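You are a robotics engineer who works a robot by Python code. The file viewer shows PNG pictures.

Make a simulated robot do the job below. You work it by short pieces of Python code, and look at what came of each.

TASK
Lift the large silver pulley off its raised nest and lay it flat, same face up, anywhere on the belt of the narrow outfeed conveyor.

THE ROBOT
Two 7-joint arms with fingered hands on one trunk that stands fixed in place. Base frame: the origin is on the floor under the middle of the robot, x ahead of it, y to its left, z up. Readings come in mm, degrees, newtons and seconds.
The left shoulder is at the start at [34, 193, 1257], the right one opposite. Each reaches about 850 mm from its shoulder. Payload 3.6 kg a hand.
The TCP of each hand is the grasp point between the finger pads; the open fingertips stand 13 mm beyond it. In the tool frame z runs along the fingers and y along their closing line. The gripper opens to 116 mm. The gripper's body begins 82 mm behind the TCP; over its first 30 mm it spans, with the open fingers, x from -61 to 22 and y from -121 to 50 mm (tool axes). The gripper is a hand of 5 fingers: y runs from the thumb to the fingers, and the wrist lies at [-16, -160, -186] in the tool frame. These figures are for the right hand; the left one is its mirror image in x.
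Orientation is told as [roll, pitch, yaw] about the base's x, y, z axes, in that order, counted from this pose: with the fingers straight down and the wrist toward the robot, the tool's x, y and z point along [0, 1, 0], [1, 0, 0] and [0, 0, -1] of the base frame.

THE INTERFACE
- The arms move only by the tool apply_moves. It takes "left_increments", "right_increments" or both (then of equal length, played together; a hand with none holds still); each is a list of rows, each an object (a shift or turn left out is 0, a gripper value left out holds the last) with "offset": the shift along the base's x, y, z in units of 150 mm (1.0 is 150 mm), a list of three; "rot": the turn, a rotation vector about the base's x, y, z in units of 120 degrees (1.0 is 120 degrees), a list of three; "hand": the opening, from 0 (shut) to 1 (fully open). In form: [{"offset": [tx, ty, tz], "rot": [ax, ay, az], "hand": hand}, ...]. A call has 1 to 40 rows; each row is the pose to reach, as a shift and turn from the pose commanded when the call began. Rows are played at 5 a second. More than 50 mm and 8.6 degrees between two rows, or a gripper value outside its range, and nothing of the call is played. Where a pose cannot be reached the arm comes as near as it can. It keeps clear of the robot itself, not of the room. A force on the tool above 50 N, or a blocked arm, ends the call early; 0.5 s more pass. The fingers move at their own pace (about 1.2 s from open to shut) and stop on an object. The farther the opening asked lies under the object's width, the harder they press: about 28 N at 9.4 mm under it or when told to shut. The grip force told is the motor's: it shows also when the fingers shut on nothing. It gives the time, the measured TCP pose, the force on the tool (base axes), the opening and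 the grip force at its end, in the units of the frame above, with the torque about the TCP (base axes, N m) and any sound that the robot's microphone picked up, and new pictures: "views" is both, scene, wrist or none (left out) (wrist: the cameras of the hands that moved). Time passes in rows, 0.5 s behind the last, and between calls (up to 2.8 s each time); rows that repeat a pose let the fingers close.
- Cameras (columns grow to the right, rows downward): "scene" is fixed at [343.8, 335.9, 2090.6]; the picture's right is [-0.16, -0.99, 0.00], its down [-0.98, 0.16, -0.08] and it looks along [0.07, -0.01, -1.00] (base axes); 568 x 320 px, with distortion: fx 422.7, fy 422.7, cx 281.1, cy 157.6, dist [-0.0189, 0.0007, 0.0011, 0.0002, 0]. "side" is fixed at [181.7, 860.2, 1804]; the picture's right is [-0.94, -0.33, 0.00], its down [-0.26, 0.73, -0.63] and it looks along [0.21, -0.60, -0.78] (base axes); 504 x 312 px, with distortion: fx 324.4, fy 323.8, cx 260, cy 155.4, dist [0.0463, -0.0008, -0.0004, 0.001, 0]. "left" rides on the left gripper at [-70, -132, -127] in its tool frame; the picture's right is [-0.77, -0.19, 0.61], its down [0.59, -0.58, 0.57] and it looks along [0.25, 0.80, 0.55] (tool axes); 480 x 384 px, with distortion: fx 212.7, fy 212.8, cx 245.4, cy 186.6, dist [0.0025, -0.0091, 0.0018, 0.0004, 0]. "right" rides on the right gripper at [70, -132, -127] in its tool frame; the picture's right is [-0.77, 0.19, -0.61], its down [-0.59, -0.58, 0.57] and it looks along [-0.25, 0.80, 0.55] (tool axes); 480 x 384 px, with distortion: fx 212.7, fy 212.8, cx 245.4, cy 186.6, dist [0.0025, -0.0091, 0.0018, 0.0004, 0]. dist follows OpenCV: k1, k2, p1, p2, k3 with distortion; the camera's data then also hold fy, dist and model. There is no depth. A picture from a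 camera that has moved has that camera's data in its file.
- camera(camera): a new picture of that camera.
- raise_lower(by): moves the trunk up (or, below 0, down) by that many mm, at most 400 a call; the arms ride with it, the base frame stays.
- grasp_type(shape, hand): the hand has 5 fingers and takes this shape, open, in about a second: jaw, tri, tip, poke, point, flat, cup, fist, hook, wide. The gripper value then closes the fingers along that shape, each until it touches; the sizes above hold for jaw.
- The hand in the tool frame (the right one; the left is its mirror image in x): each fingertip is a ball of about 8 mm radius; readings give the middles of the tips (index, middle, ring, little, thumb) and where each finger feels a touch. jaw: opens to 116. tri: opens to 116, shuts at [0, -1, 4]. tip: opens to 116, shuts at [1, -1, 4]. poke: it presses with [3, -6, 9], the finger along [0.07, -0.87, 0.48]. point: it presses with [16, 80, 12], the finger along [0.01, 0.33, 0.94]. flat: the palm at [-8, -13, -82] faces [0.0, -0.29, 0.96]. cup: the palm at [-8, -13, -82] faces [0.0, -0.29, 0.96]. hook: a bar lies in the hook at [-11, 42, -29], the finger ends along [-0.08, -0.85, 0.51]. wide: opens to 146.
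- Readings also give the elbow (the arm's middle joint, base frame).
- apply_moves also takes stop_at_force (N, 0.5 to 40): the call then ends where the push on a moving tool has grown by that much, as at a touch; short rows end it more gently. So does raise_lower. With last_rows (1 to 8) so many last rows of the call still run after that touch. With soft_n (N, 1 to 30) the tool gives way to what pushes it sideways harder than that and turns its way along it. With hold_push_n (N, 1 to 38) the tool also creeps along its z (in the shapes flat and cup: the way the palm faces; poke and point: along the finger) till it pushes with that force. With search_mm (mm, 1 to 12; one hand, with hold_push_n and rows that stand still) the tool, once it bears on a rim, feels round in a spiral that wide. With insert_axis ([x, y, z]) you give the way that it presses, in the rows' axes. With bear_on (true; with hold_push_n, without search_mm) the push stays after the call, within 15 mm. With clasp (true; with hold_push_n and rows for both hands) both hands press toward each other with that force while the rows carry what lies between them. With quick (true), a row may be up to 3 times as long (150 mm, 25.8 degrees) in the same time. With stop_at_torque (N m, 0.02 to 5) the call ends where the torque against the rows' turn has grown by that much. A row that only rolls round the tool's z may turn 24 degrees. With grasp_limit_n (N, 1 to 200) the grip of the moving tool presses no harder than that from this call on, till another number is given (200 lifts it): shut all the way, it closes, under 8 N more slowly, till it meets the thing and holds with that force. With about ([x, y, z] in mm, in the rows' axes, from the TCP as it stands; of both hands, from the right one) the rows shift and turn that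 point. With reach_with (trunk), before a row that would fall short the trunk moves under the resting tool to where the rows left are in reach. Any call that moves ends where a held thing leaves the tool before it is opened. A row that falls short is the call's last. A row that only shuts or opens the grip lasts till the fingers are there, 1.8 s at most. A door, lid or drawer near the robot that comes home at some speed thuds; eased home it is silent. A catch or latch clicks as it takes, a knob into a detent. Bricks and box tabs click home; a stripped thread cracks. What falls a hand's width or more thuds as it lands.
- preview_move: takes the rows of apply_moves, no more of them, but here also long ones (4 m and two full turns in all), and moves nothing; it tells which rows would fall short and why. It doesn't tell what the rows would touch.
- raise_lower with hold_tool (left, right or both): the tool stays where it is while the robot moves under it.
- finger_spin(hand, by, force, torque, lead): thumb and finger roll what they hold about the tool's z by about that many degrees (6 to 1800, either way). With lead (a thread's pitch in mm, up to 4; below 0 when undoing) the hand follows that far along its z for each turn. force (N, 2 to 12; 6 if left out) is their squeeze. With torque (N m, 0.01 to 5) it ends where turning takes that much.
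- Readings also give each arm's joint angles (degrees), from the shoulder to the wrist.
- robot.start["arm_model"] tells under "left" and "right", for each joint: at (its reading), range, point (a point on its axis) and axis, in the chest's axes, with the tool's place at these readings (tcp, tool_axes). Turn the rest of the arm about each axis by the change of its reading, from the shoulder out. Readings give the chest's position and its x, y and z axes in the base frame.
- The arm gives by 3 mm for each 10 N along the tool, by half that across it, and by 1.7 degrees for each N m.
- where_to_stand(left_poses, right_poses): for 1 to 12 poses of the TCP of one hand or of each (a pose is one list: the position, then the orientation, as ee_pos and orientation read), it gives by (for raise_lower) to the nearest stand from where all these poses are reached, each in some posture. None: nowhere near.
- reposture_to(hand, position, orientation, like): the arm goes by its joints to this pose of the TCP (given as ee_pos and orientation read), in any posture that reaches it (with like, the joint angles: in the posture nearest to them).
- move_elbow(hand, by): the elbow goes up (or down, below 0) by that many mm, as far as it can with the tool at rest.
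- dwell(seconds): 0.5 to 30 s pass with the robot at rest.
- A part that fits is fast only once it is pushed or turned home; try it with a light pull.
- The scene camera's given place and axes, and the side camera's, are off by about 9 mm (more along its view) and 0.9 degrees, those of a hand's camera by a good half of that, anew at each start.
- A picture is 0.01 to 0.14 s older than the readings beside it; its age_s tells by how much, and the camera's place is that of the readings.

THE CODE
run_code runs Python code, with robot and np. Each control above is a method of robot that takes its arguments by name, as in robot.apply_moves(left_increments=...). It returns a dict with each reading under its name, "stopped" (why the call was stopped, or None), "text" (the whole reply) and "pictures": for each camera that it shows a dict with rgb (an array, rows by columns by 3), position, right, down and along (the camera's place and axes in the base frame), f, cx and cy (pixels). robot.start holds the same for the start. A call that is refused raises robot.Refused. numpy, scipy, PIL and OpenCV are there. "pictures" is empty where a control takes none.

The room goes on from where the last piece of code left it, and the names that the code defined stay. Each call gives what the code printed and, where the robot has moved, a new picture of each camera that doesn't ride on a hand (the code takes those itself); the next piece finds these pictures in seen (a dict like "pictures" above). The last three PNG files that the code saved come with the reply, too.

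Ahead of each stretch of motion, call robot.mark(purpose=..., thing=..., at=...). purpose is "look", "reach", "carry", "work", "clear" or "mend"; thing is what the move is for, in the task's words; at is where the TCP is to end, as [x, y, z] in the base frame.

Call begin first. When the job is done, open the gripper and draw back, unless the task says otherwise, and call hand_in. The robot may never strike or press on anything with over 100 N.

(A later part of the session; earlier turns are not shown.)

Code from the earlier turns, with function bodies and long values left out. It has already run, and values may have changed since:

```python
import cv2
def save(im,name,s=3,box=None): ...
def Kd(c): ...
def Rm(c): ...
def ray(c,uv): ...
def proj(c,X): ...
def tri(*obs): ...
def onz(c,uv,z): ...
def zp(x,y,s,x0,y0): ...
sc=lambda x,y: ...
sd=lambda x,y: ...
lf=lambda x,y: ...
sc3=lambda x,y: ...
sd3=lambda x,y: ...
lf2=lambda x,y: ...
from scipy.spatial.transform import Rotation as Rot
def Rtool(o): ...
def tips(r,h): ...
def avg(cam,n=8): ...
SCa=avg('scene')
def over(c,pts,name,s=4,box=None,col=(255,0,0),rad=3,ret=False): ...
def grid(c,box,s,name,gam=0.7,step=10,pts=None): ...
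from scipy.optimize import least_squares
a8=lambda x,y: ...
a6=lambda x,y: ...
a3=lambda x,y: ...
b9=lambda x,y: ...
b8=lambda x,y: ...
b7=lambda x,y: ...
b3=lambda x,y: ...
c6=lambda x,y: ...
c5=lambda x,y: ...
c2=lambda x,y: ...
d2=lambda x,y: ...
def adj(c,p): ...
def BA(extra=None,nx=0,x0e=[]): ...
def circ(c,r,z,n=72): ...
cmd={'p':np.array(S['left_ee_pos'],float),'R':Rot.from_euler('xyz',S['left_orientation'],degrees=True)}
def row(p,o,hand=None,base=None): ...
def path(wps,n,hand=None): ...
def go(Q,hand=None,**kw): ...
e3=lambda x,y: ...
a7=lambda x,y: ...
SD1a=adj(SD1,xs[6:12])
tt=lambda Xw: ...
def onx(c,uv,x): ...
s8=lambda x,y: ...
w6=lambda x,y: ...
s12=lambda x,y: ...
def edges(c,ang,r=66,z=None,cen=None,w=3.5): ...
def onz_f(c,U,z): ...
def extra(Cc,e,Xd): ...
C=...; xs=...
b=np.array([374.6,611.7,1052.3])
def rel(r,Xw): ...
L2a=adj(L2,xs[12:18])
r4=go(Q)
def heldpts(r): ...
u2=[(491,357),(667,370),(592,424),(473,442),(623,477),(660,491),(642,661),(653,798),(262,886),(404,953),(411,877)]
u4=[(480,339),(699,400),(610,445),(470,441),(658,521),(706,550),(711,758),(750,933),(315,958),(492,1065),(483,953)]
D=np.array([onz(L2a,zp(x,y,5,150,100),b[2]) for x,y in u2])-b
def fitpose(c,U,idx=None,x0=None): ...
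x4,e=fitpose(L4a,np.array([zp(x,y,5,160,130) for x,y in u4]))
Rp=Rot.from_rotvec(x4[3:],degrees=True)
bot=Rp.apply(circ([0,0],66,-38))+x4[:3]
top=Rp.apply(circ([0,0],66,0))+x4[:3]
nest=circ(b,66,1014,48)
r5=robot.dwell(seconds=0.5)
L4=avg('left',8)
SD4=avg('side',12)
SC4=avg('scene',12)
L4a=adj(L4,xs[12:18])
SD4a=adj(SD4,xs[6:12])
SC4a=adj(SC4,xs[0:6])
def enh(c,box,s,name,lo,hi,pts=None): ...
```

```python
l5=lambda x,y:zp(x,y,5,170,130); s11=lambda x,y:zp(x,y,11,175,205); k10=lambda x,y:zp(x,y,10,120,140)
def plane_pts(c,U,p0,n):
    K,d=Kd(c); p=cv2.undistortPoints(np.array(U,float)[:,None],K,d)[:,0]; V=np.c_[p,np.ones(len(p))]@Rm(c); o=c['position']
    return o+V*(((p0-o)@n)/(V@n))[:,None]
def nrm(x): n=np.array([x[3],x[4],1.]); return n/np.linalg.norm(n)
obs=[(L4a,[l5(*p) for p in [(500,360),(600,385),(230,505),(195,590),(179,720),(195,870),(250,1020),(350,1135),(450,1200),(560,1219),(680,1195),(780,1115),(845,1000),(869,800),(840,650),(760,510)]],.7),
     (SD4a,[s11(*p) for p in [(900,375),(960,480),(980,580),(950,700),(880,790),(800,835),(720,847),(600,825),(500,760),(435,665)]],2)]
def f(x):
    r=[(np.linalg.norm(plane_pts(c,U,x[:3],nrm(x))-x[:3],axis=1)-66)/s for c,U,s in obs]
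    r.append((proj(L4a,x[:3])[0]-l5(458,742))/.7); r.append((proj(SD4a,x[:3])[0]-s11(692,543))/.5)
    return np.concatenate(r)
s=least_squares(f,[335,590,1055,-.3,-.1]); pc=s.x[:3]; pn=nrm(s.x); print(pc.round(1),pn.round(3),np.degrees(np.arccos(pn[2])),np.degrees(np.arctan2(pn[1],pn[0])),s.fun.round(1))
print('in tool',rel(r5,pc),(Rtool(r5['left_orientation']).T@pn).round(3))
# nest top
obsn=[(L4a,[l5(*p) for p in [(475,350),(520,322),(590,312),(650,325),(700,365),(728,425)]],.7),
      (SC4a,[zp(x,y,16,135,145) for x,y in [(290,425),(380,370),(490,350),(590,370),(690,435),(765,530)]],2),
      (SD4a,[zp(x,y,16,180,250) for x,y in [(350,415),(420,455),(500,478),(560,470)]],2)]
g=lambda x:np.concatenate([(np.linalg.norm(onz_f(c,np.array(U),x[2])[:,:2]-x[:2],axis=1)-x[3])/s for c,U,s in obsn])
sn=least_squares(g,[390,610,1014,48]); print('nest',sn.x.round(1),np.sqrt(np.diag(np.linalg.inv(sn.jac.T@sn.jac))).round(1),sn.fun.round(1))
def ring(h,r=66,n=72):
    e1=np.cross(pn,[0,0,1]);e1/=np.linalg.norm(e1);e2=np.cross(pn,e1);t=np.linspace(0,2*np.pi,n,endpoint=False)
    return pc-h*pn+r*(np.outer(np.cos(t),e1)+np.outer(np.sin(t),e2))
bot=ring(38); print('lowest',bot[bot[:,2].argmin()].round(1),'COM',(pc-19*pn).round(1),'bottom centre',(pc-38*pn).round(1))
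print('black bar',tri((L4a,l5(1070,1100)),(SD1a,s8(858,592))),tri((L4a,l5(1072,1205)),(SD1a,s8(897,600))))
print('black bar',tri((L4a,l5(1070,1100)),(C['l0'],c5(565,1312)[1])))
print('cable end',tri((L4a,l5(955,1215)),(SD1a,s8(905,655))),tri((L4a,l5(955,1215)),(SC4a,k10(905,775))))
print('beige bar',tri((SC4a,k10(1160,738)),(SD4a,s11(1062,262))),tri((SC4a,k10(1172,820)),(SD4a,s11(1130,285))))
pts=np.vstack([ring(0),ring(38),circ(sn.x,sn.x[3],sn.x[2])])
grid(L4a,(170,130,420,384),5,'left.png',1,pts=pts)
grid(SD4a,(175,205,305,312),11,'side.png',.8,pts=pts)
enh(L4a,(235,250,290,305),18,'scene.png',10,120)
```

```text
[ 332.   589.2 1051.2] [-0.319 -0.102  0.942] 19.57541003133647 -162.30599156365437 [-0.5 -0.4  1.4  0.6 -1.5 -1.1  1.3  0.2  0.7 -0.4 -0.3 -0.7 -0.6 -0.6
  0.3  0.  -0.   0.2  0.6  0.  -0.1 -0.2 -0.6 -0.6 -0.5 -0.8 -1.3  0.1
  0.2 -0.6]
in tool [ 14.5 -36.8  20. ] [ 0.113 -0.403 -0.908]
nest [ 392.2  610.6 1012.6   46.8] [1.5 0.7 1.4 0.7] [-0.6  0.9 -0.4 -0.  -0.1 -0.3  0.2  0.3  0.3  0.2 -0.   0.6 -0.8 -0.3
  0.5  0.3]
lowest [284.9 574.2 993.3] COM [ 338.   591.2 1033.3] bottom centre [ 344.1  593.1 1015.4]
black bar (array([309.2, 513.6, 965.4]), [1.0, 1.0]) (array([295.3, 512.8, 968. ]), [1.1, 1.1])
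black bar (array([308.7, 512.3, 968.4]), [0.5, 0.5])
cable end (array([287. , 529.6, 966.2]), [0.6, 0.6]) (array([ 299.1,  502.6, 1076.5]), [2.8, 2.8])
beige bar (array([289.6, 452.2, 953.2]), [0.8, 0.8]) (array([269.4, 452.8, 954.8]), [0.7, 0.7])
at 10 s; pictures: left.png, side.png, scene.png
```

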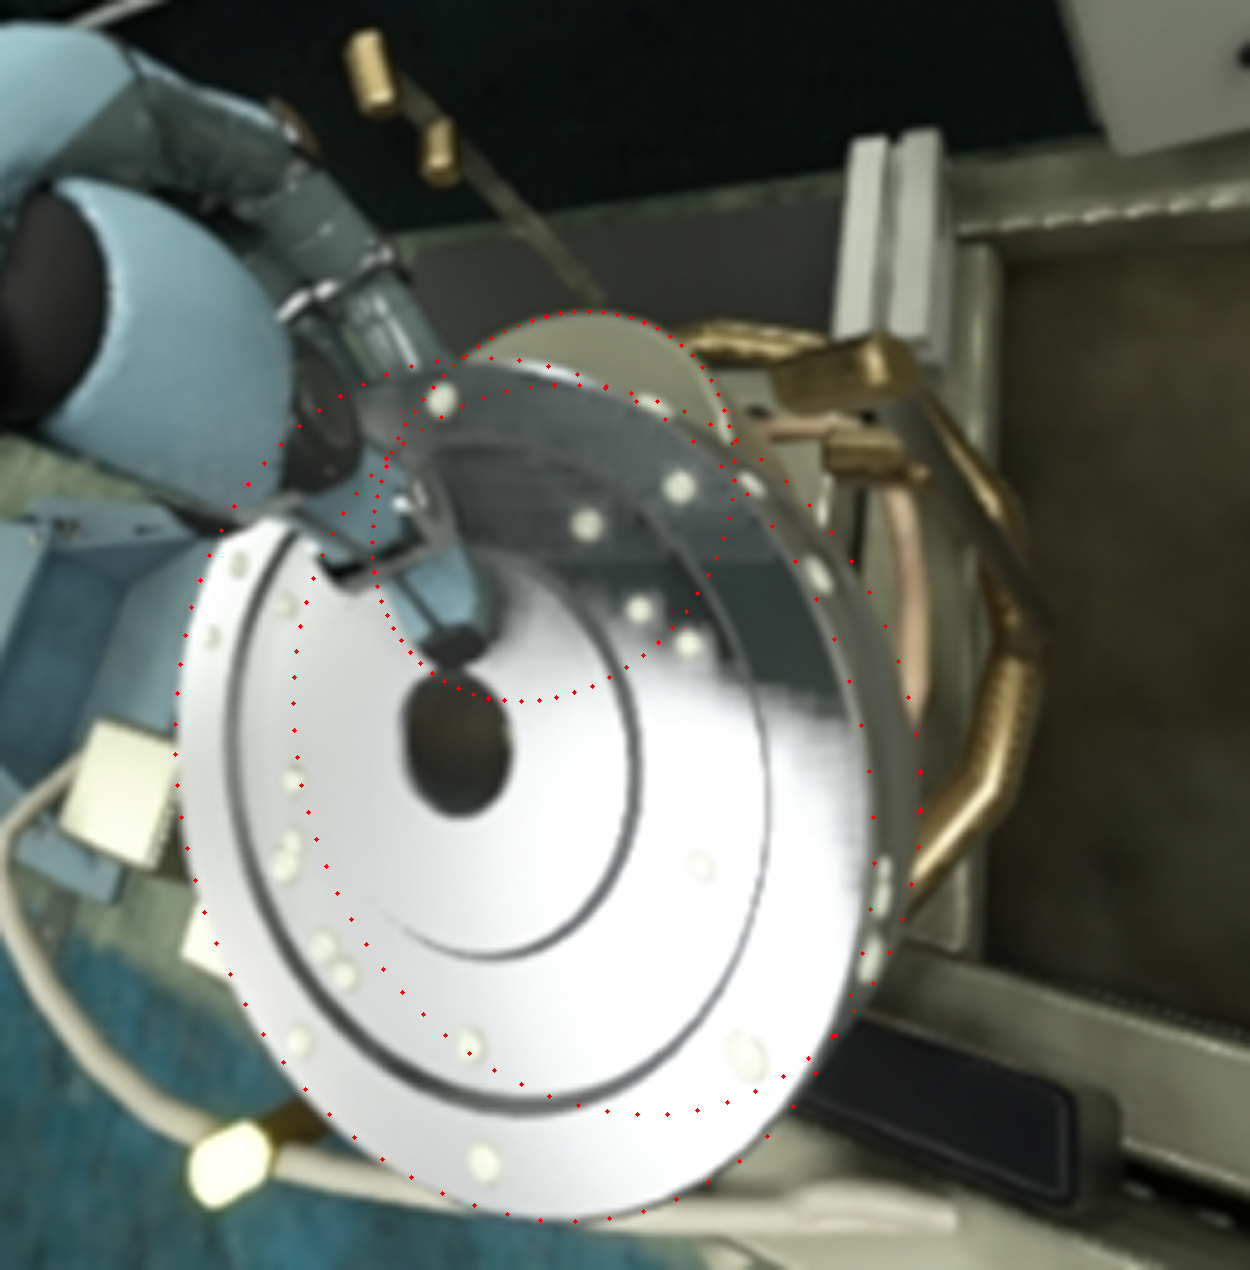

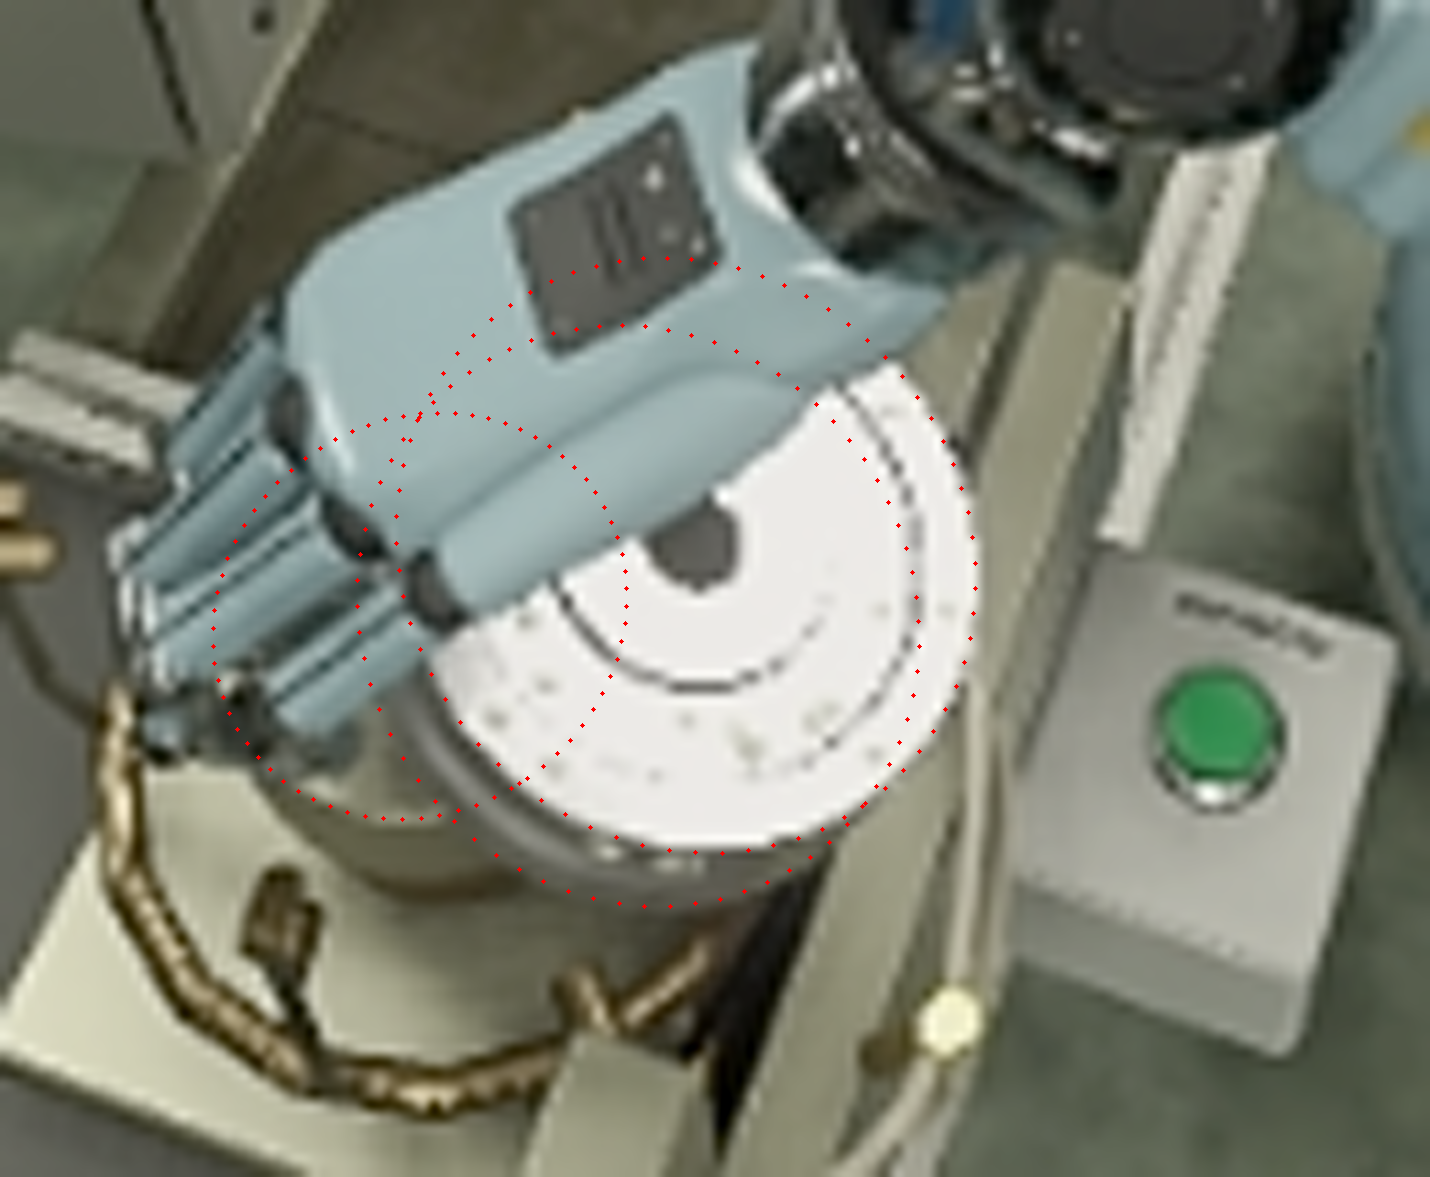

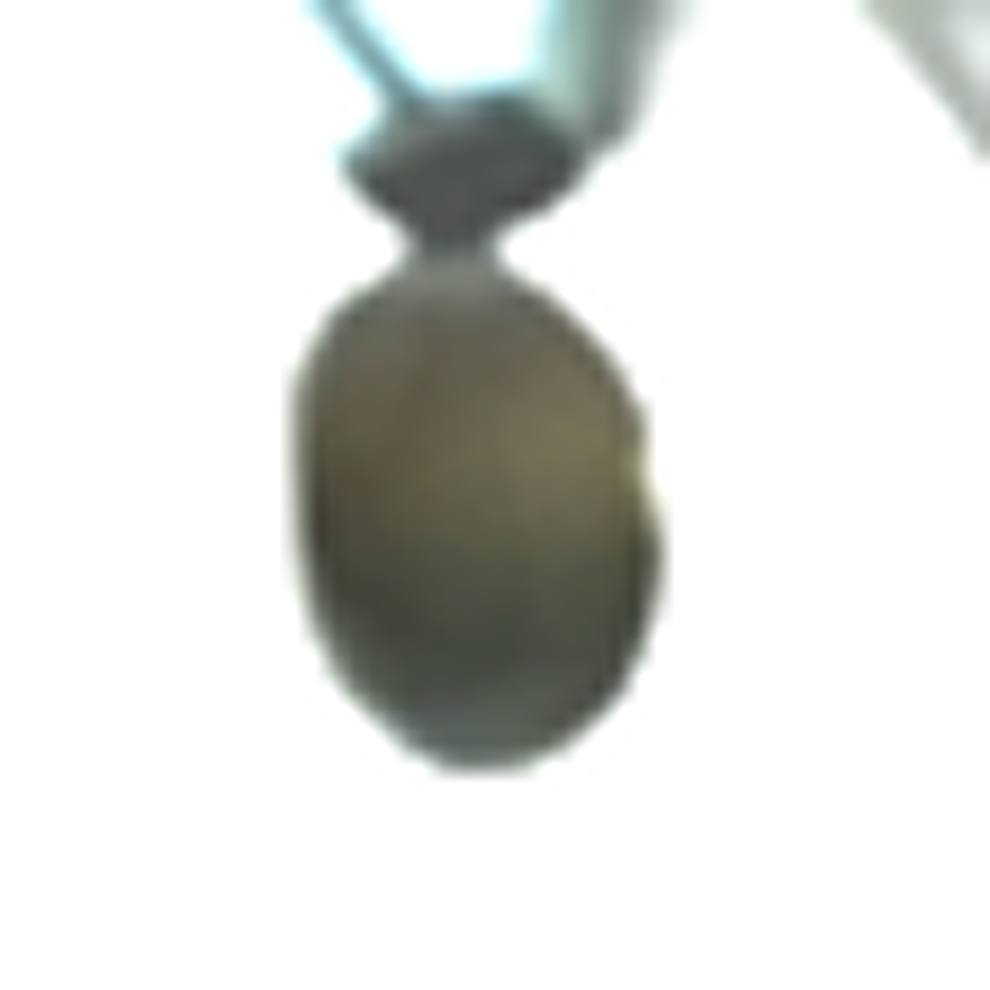

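```python
NEST=sn.x.copy()
e=np.array([np.cos(np.radians(21)),np.sin(np.radians(21)),0])
cur=np.r_[cmd['p'],cmd['R'].as_euler('xyz',degrees=True)]; print(cur)
robot.mark(purpose='mend',thing='large silver pulley',at=(cur[:3]+22*e+[0,0,-8.5]).round(1).tolist())
Q=np.array([cur+np.r_[13*e+[0,0,-6],0,-2,0],cur+np.r_[22*e+[0,0,-8.5],0,-3.3,0]])
r6=go(Q,hand=[.15,.15])
def look(r,n=4):
    global Lc,SDc,SCc
    Lc=adj(avg('left',n),xs[12:18]);SDc=adj(avg('side',n),xs[6:12]);SCc=adj(avg('scene',n),xs[0:6])
    pts=np.vstack([tips(r,'left'),circ(NEST,NEST[3],NEST[2],36)])
    grid(Lc,(170,130,420,384),5,'left.png',1,pts=pts)
    grid(SDc,(175,205,305,312),11,'side.png',1,pts=pts)
    grid(SCc,(120,140,240,260),10,'scene.png',1,pts=pts)
look(r6)
```

```text
[ 373.49772626  603.17349283 1061.5393057    -0.3           5.3
   38.        ]
clock: 11.4
left_ee_pos: [391.4, 608.8, 1067.1]
left_orientation: [-0.1, 2.2, 37.6]
left_ft_force: [-5.3, -2.2, 23.0]
left_ft_torque: [-0.37, 0.5, -0.04]
left_grip_width: 19.8
left_finger_force: 0.0
left_shape: wide
left_fingertips: [[-8.3, 14.3, 3.4], [9.6, 15.4, 4.0], [26.8, 59.0, 0.4], [44.3, 16.4, -17.0], [1.0, -16.8, 4.7]]
left_touch: [-, -, -, -, [-2.5, -24.4, 12.6]]
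left_joint angles: [-9.7, 61.6, 39.5, 105.7, 44.8, -79.5, 27.6]
left_elbow: [10.9, 476.7, 1126.6]
left joints allow a turn about the tool's z of: [80.0, -110.0]
trunk travel left (down, up): [-450.0, 312.0]
chest position: [13.4, -1.5, 1258.0]
chest axes: [[0.9988, 0.001, -0.0491], [-0.0009, 1.0, 0.0018], [0.0491, -0.0018, 0.9988]]
at 11 s; pictures: scene, side, left.png, side.png, scene.png
```

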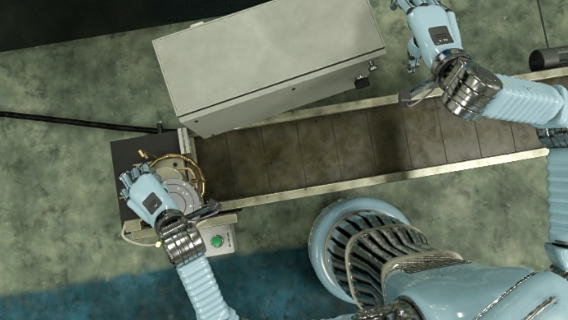

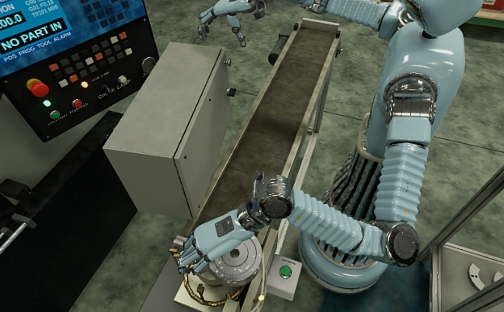

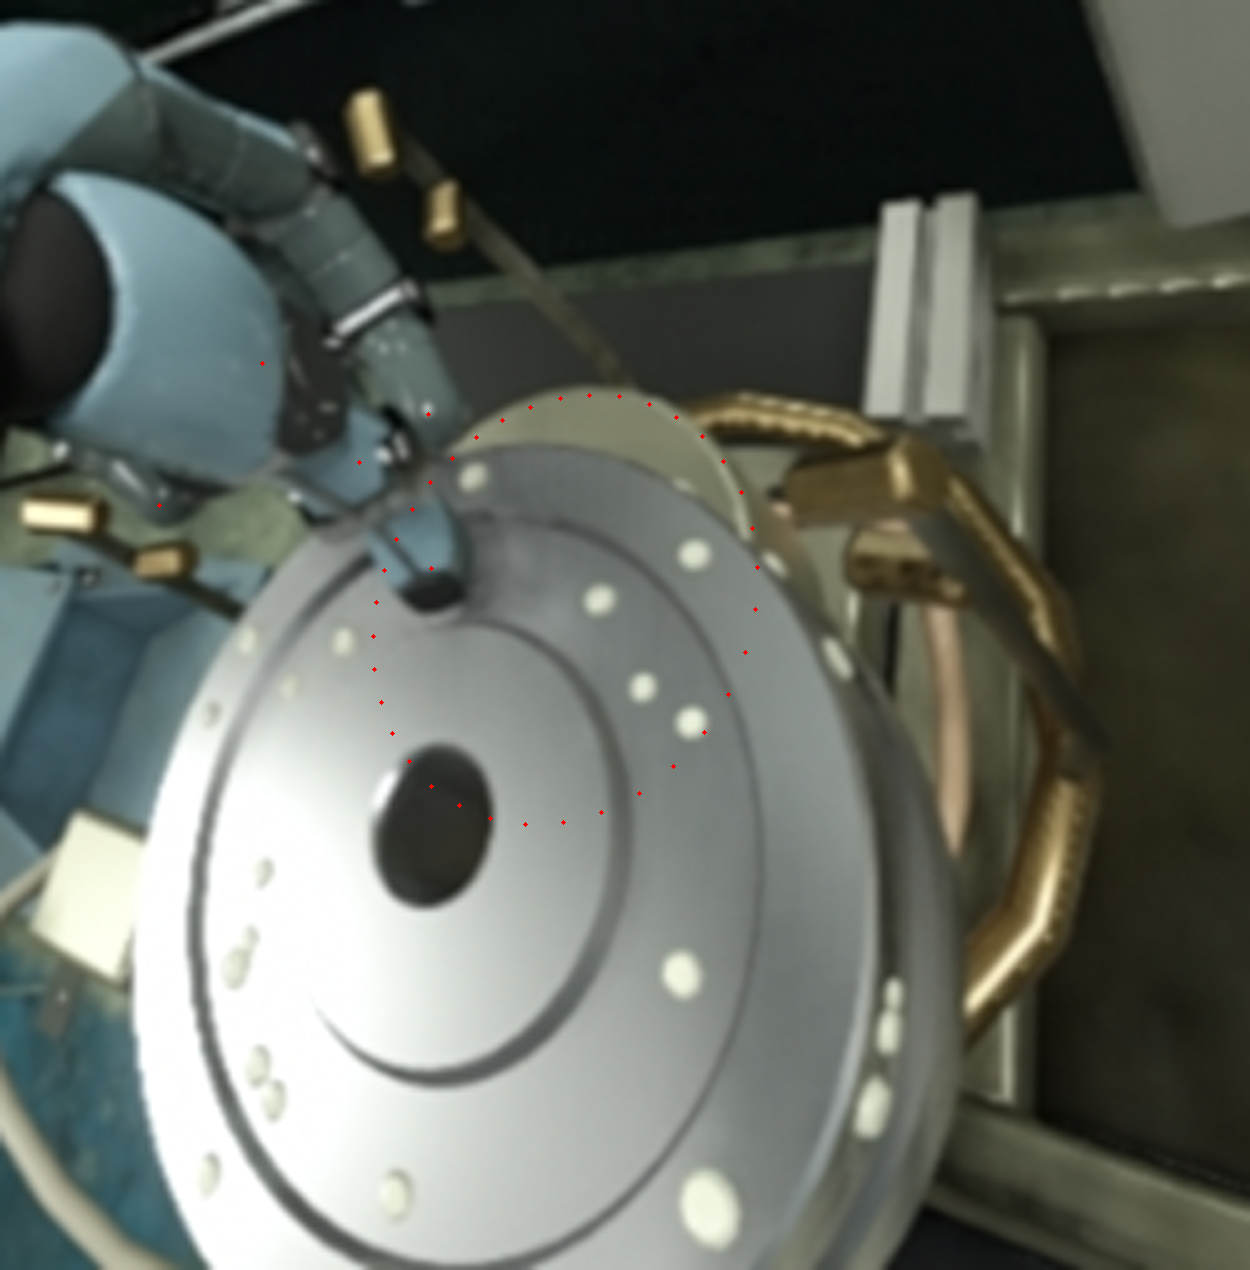

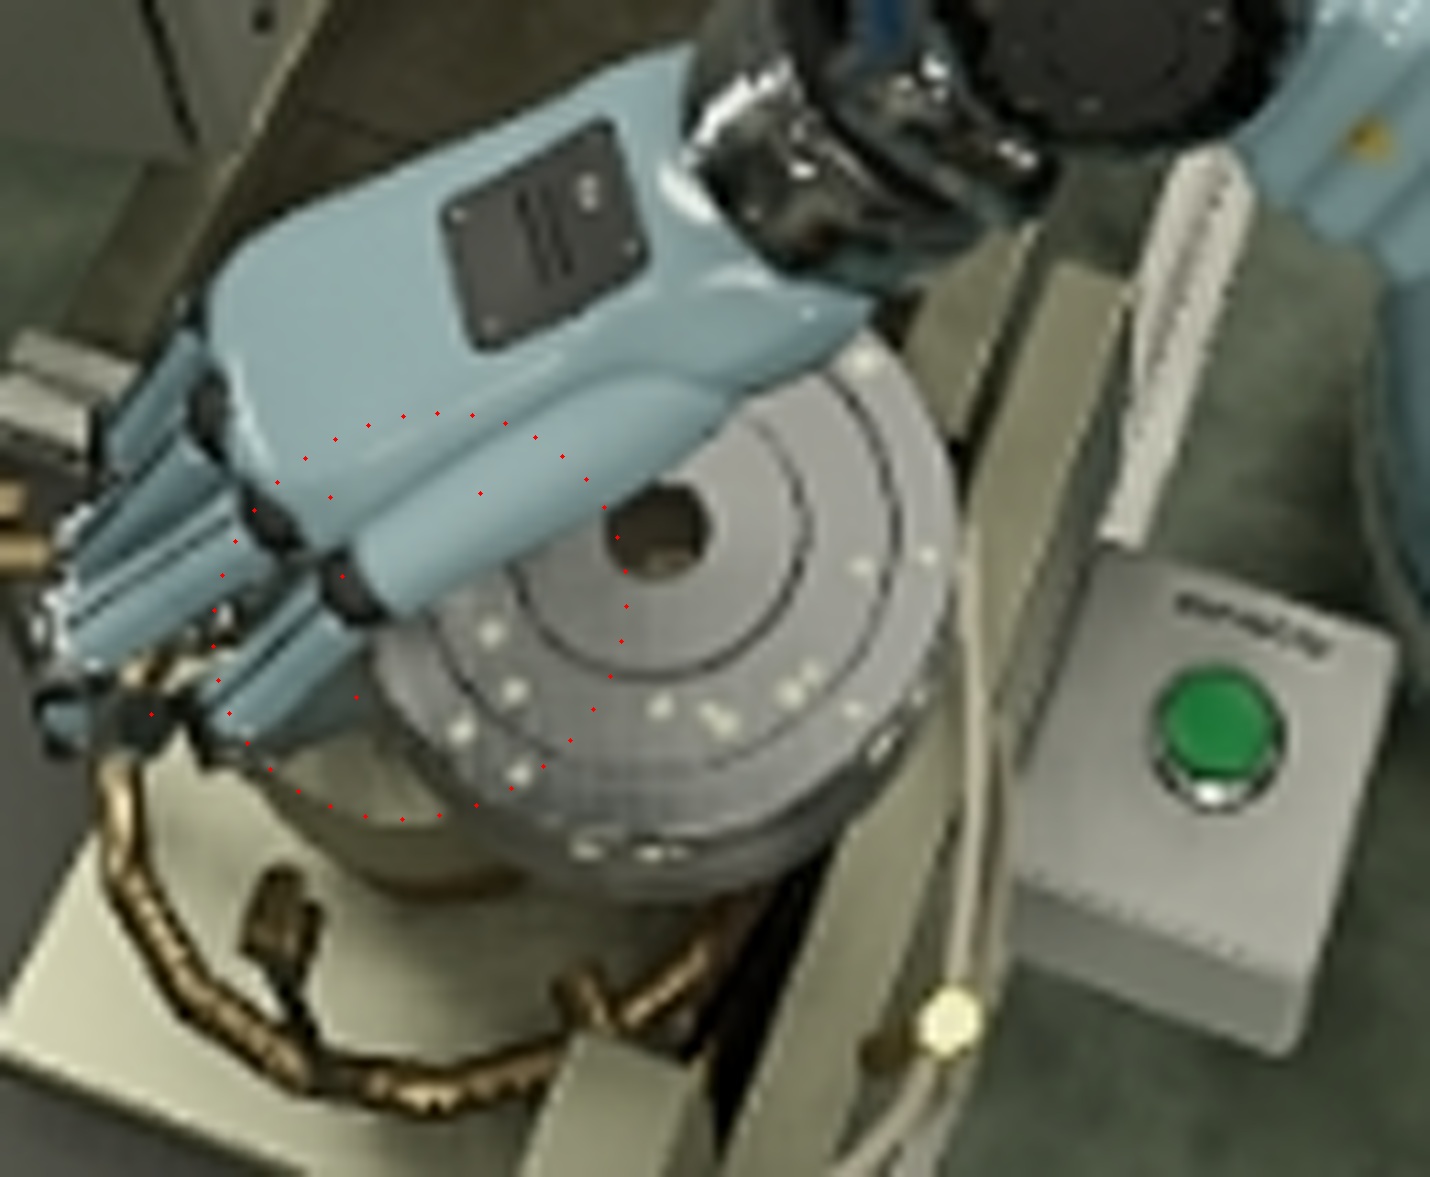

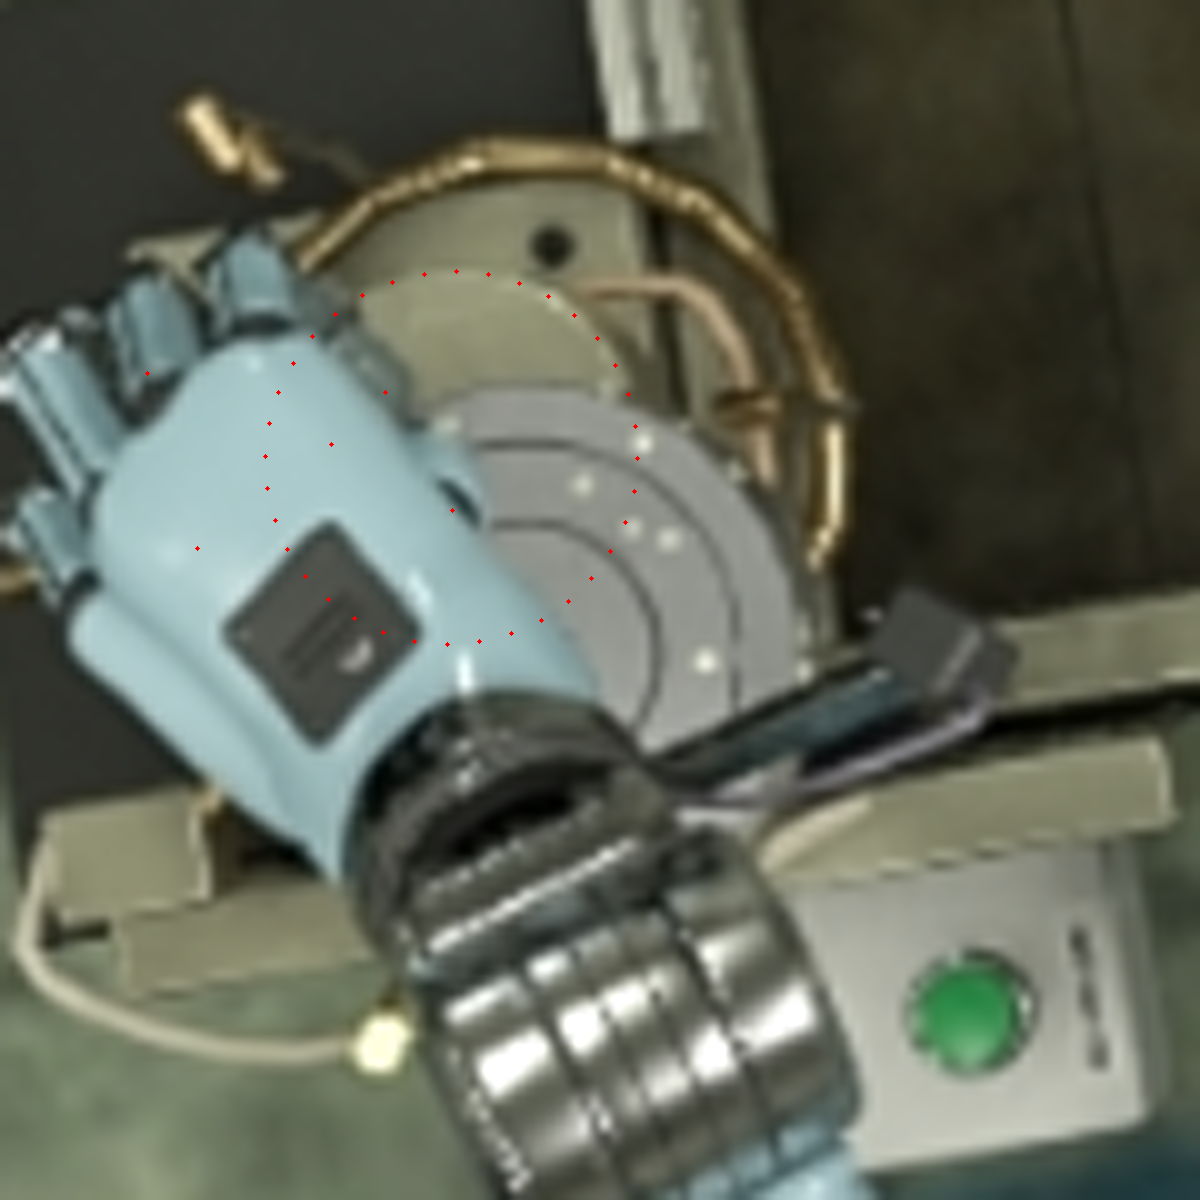

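```python
print(tri((Lc,l5(433,826)),(SDc,s11(657,531))))
for nm,c,U in [('sc',SCc,[k10(*p) for p in [(520,386),(650,410),(750,500),(800,610)]]),('sd',SDc,[s11(*p) for p in [(950,480),(945,640),(850,775),(660,838),(500,795),(390,680)]]),('l',Lc,[l5(*p) for p in [(540,444),(250,610),(133,980),(190,1240),(878,900),(760,580)]])]:
    W=onz_f(c,np.array(U),1053); s=least_squares(lambda x:np.linalg.norm(W[:,:2]-x,axis=1)-66,[340,590]); print(nm,s.x.round(1),s.fun.round(1))
print('thumb contact',np.array(r6['left_ee_pos'])+Rtool(r6['left_orientation'])@[-2.5,-24.4,12.6])
SDb=adj(avg('side',24),xs[6:12]);Lb=adj(avg('left',12),xs[12:18])
enh(SDb,(222,241,248,265),40,'side.png',10,130)
enh(Lb,(232,270,282,320),20,'left.png',10,110)
enh(SCa,(150,181,174,205),40,'scene.png',0,90)
```

```text
(array([ 339.2,  591.3, 1054.8]), [0.2, 0.2])
sc [339.  589.2] [-0.1  0.4 -0.7  0.4]
sd [338.5 590. ] [-2.1  0.3  1.3 -0.3 -1.1 -0.6]
l [338.7 593. ] [ 1.5  0.5  1.2  1.1  2.  -0.3]
thumb contact [ 373.23807385  591.63027066 1055.45032908]
at 11 s; pictures: side.png, left.png, scene.png
```

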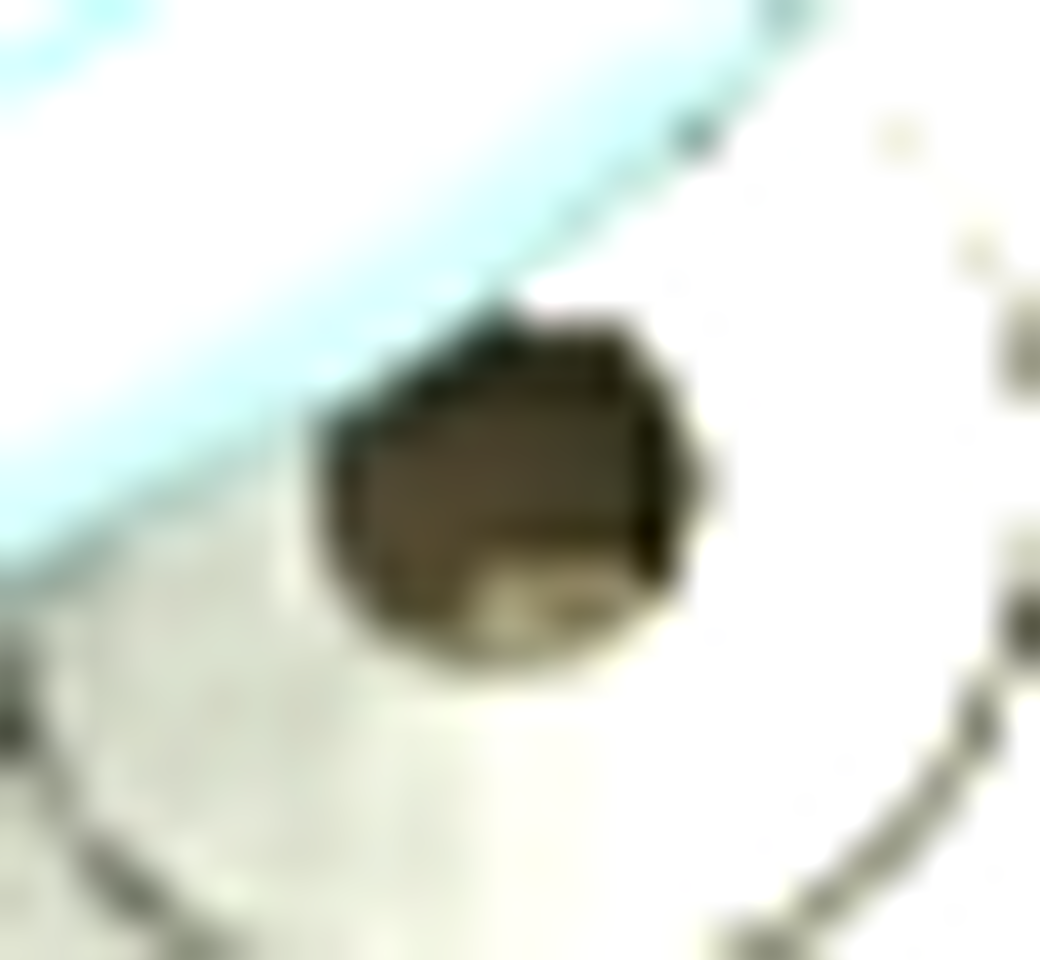

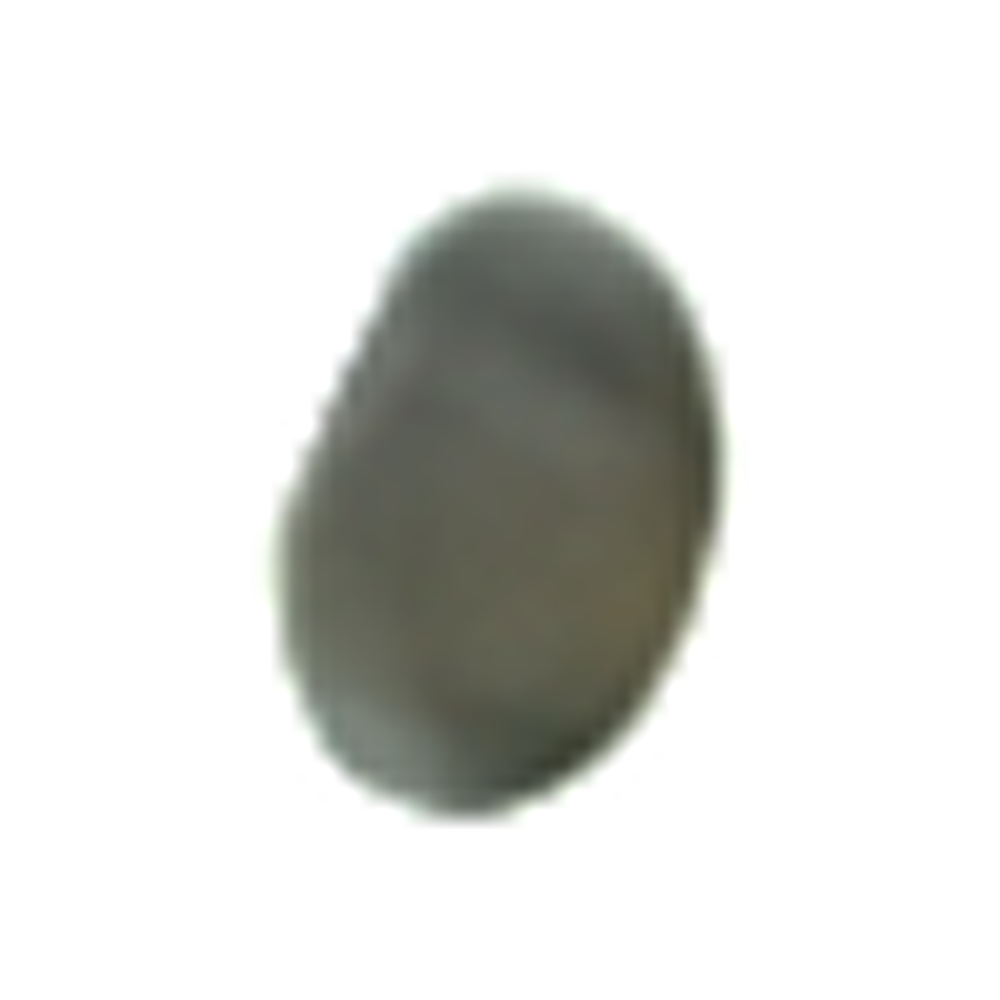

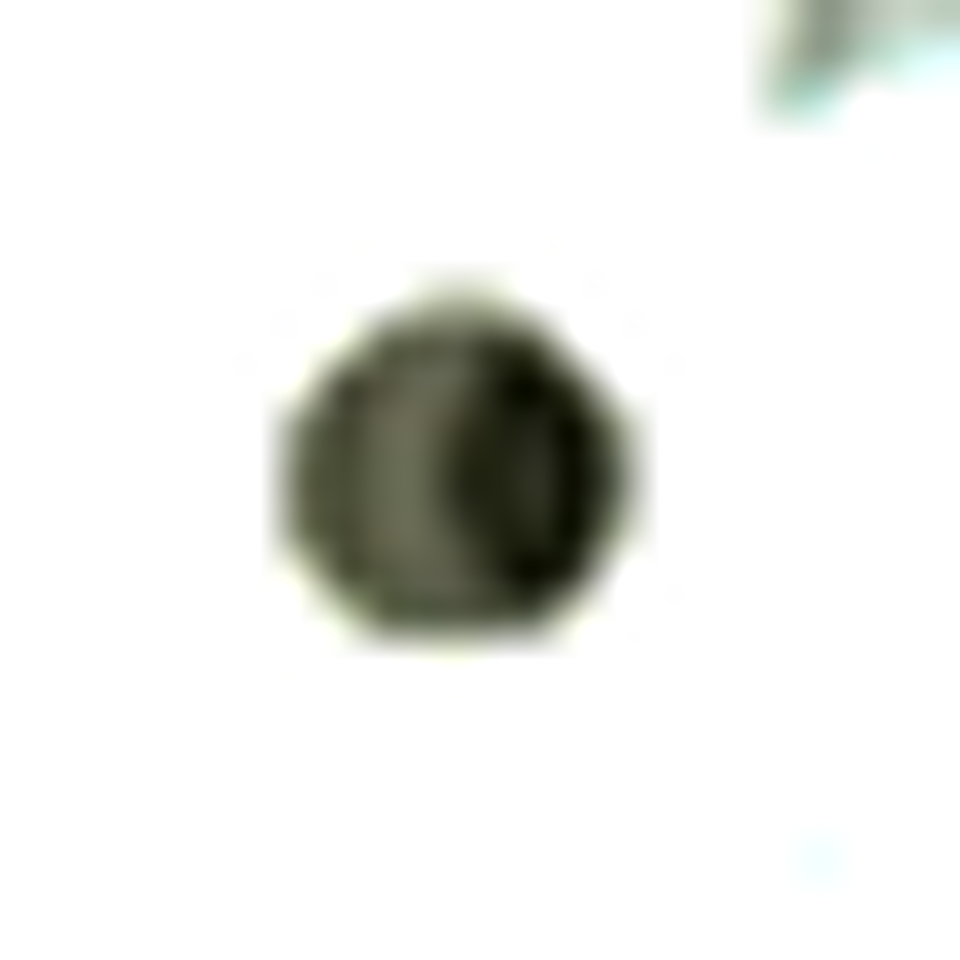

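```python
e=np.array([np.cos(np.radians(22)),np.sin(np.radians(22)),0])
cur=np.r_[cmd['p'],cmd['R'].as_euler('xyz',degrees=True)]
robot.mark(purpose='mend',thing='large silver pulley',at=(cur[:3]+12*e).round(1).tolist())
Q=np.array([cur+np.r_[d*e,0,0,0] for d in (3,8,12)])
r7=go(Q)
def bore_px(c,guess,w):
    g=c['rgb'].astype(float).mean(2); u=proj(c,guess)[0]
    x0,y0=int(u[0])-w,int(u[1])-w; a=g[max(y0,0):y0+2*w,max(x0,0):x0+2*w]
    m=(a<(a.min()+np.median(a))/2).astype(np.uint8); n,lab,st,ce=cv2.connectedComponentsWithStats(m)
    ce=ce+[max(x0,0),max(y0,0)]; i=1+np.argmin(np.linalg.norm(ce[1:]-u,axis=1)+1e3*(st[1:,4]<w*w/8)); return ce[i]
look(r7)
print(tri((Lc,bore_px(Lc,[344,593,1054],32)),(SDc,bore_px(SDc,[344,593,1054],10))))
```

```text
clock: 12.1
left_ee_pos: [395.5, 611.5, 1068.3]
left_orientation: [-0.1, 2.5, 37.7]
left_ft_force: [-0.3, 2.0, 5.0]
left_ft_torque: [-0.1, 0.05, -0.06]
left_grip_width: 22.1
left_finger_force: 0.0
left_shape: wide
left_fingertips: [[-7.8, 19.3, 5.0], [9.5, 19.5, 4.8], [27.1, 20.4, 0.7], [44.0, 21.6, -17.8], [0.0, -20.8, 6.0]]
left_touch: [-, -, -, -, [-3.2, -26.7, 13.2]]
left_joint angles: [-9.3, 62.0, 39.6, 105.3, 45.1, -79.9, 27.5]
left_elbow: [11.1, 479.9, 1126.8]
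left joints allow a turn about the tool's z of: [80.0, -110.0]
trunk travel left (down, up): [-450.0, 312.0]
chest position: [15.3, 1.6, 1257.2]
chest axes: [[0.9987, -0.0006, -0.0511], [0.0006, 1.0, -0.0005], [0.0511, 0.0005, 0.9987]]
stopped in row 1 (left hand): the held thing left the tool; the commanded pose is now the measured one
(array([ 337.8,  588.4, 1051.8]), [0.5, 0.5])
at 12 s; pictures: scene, side, left.png, side.png, scene.png
```

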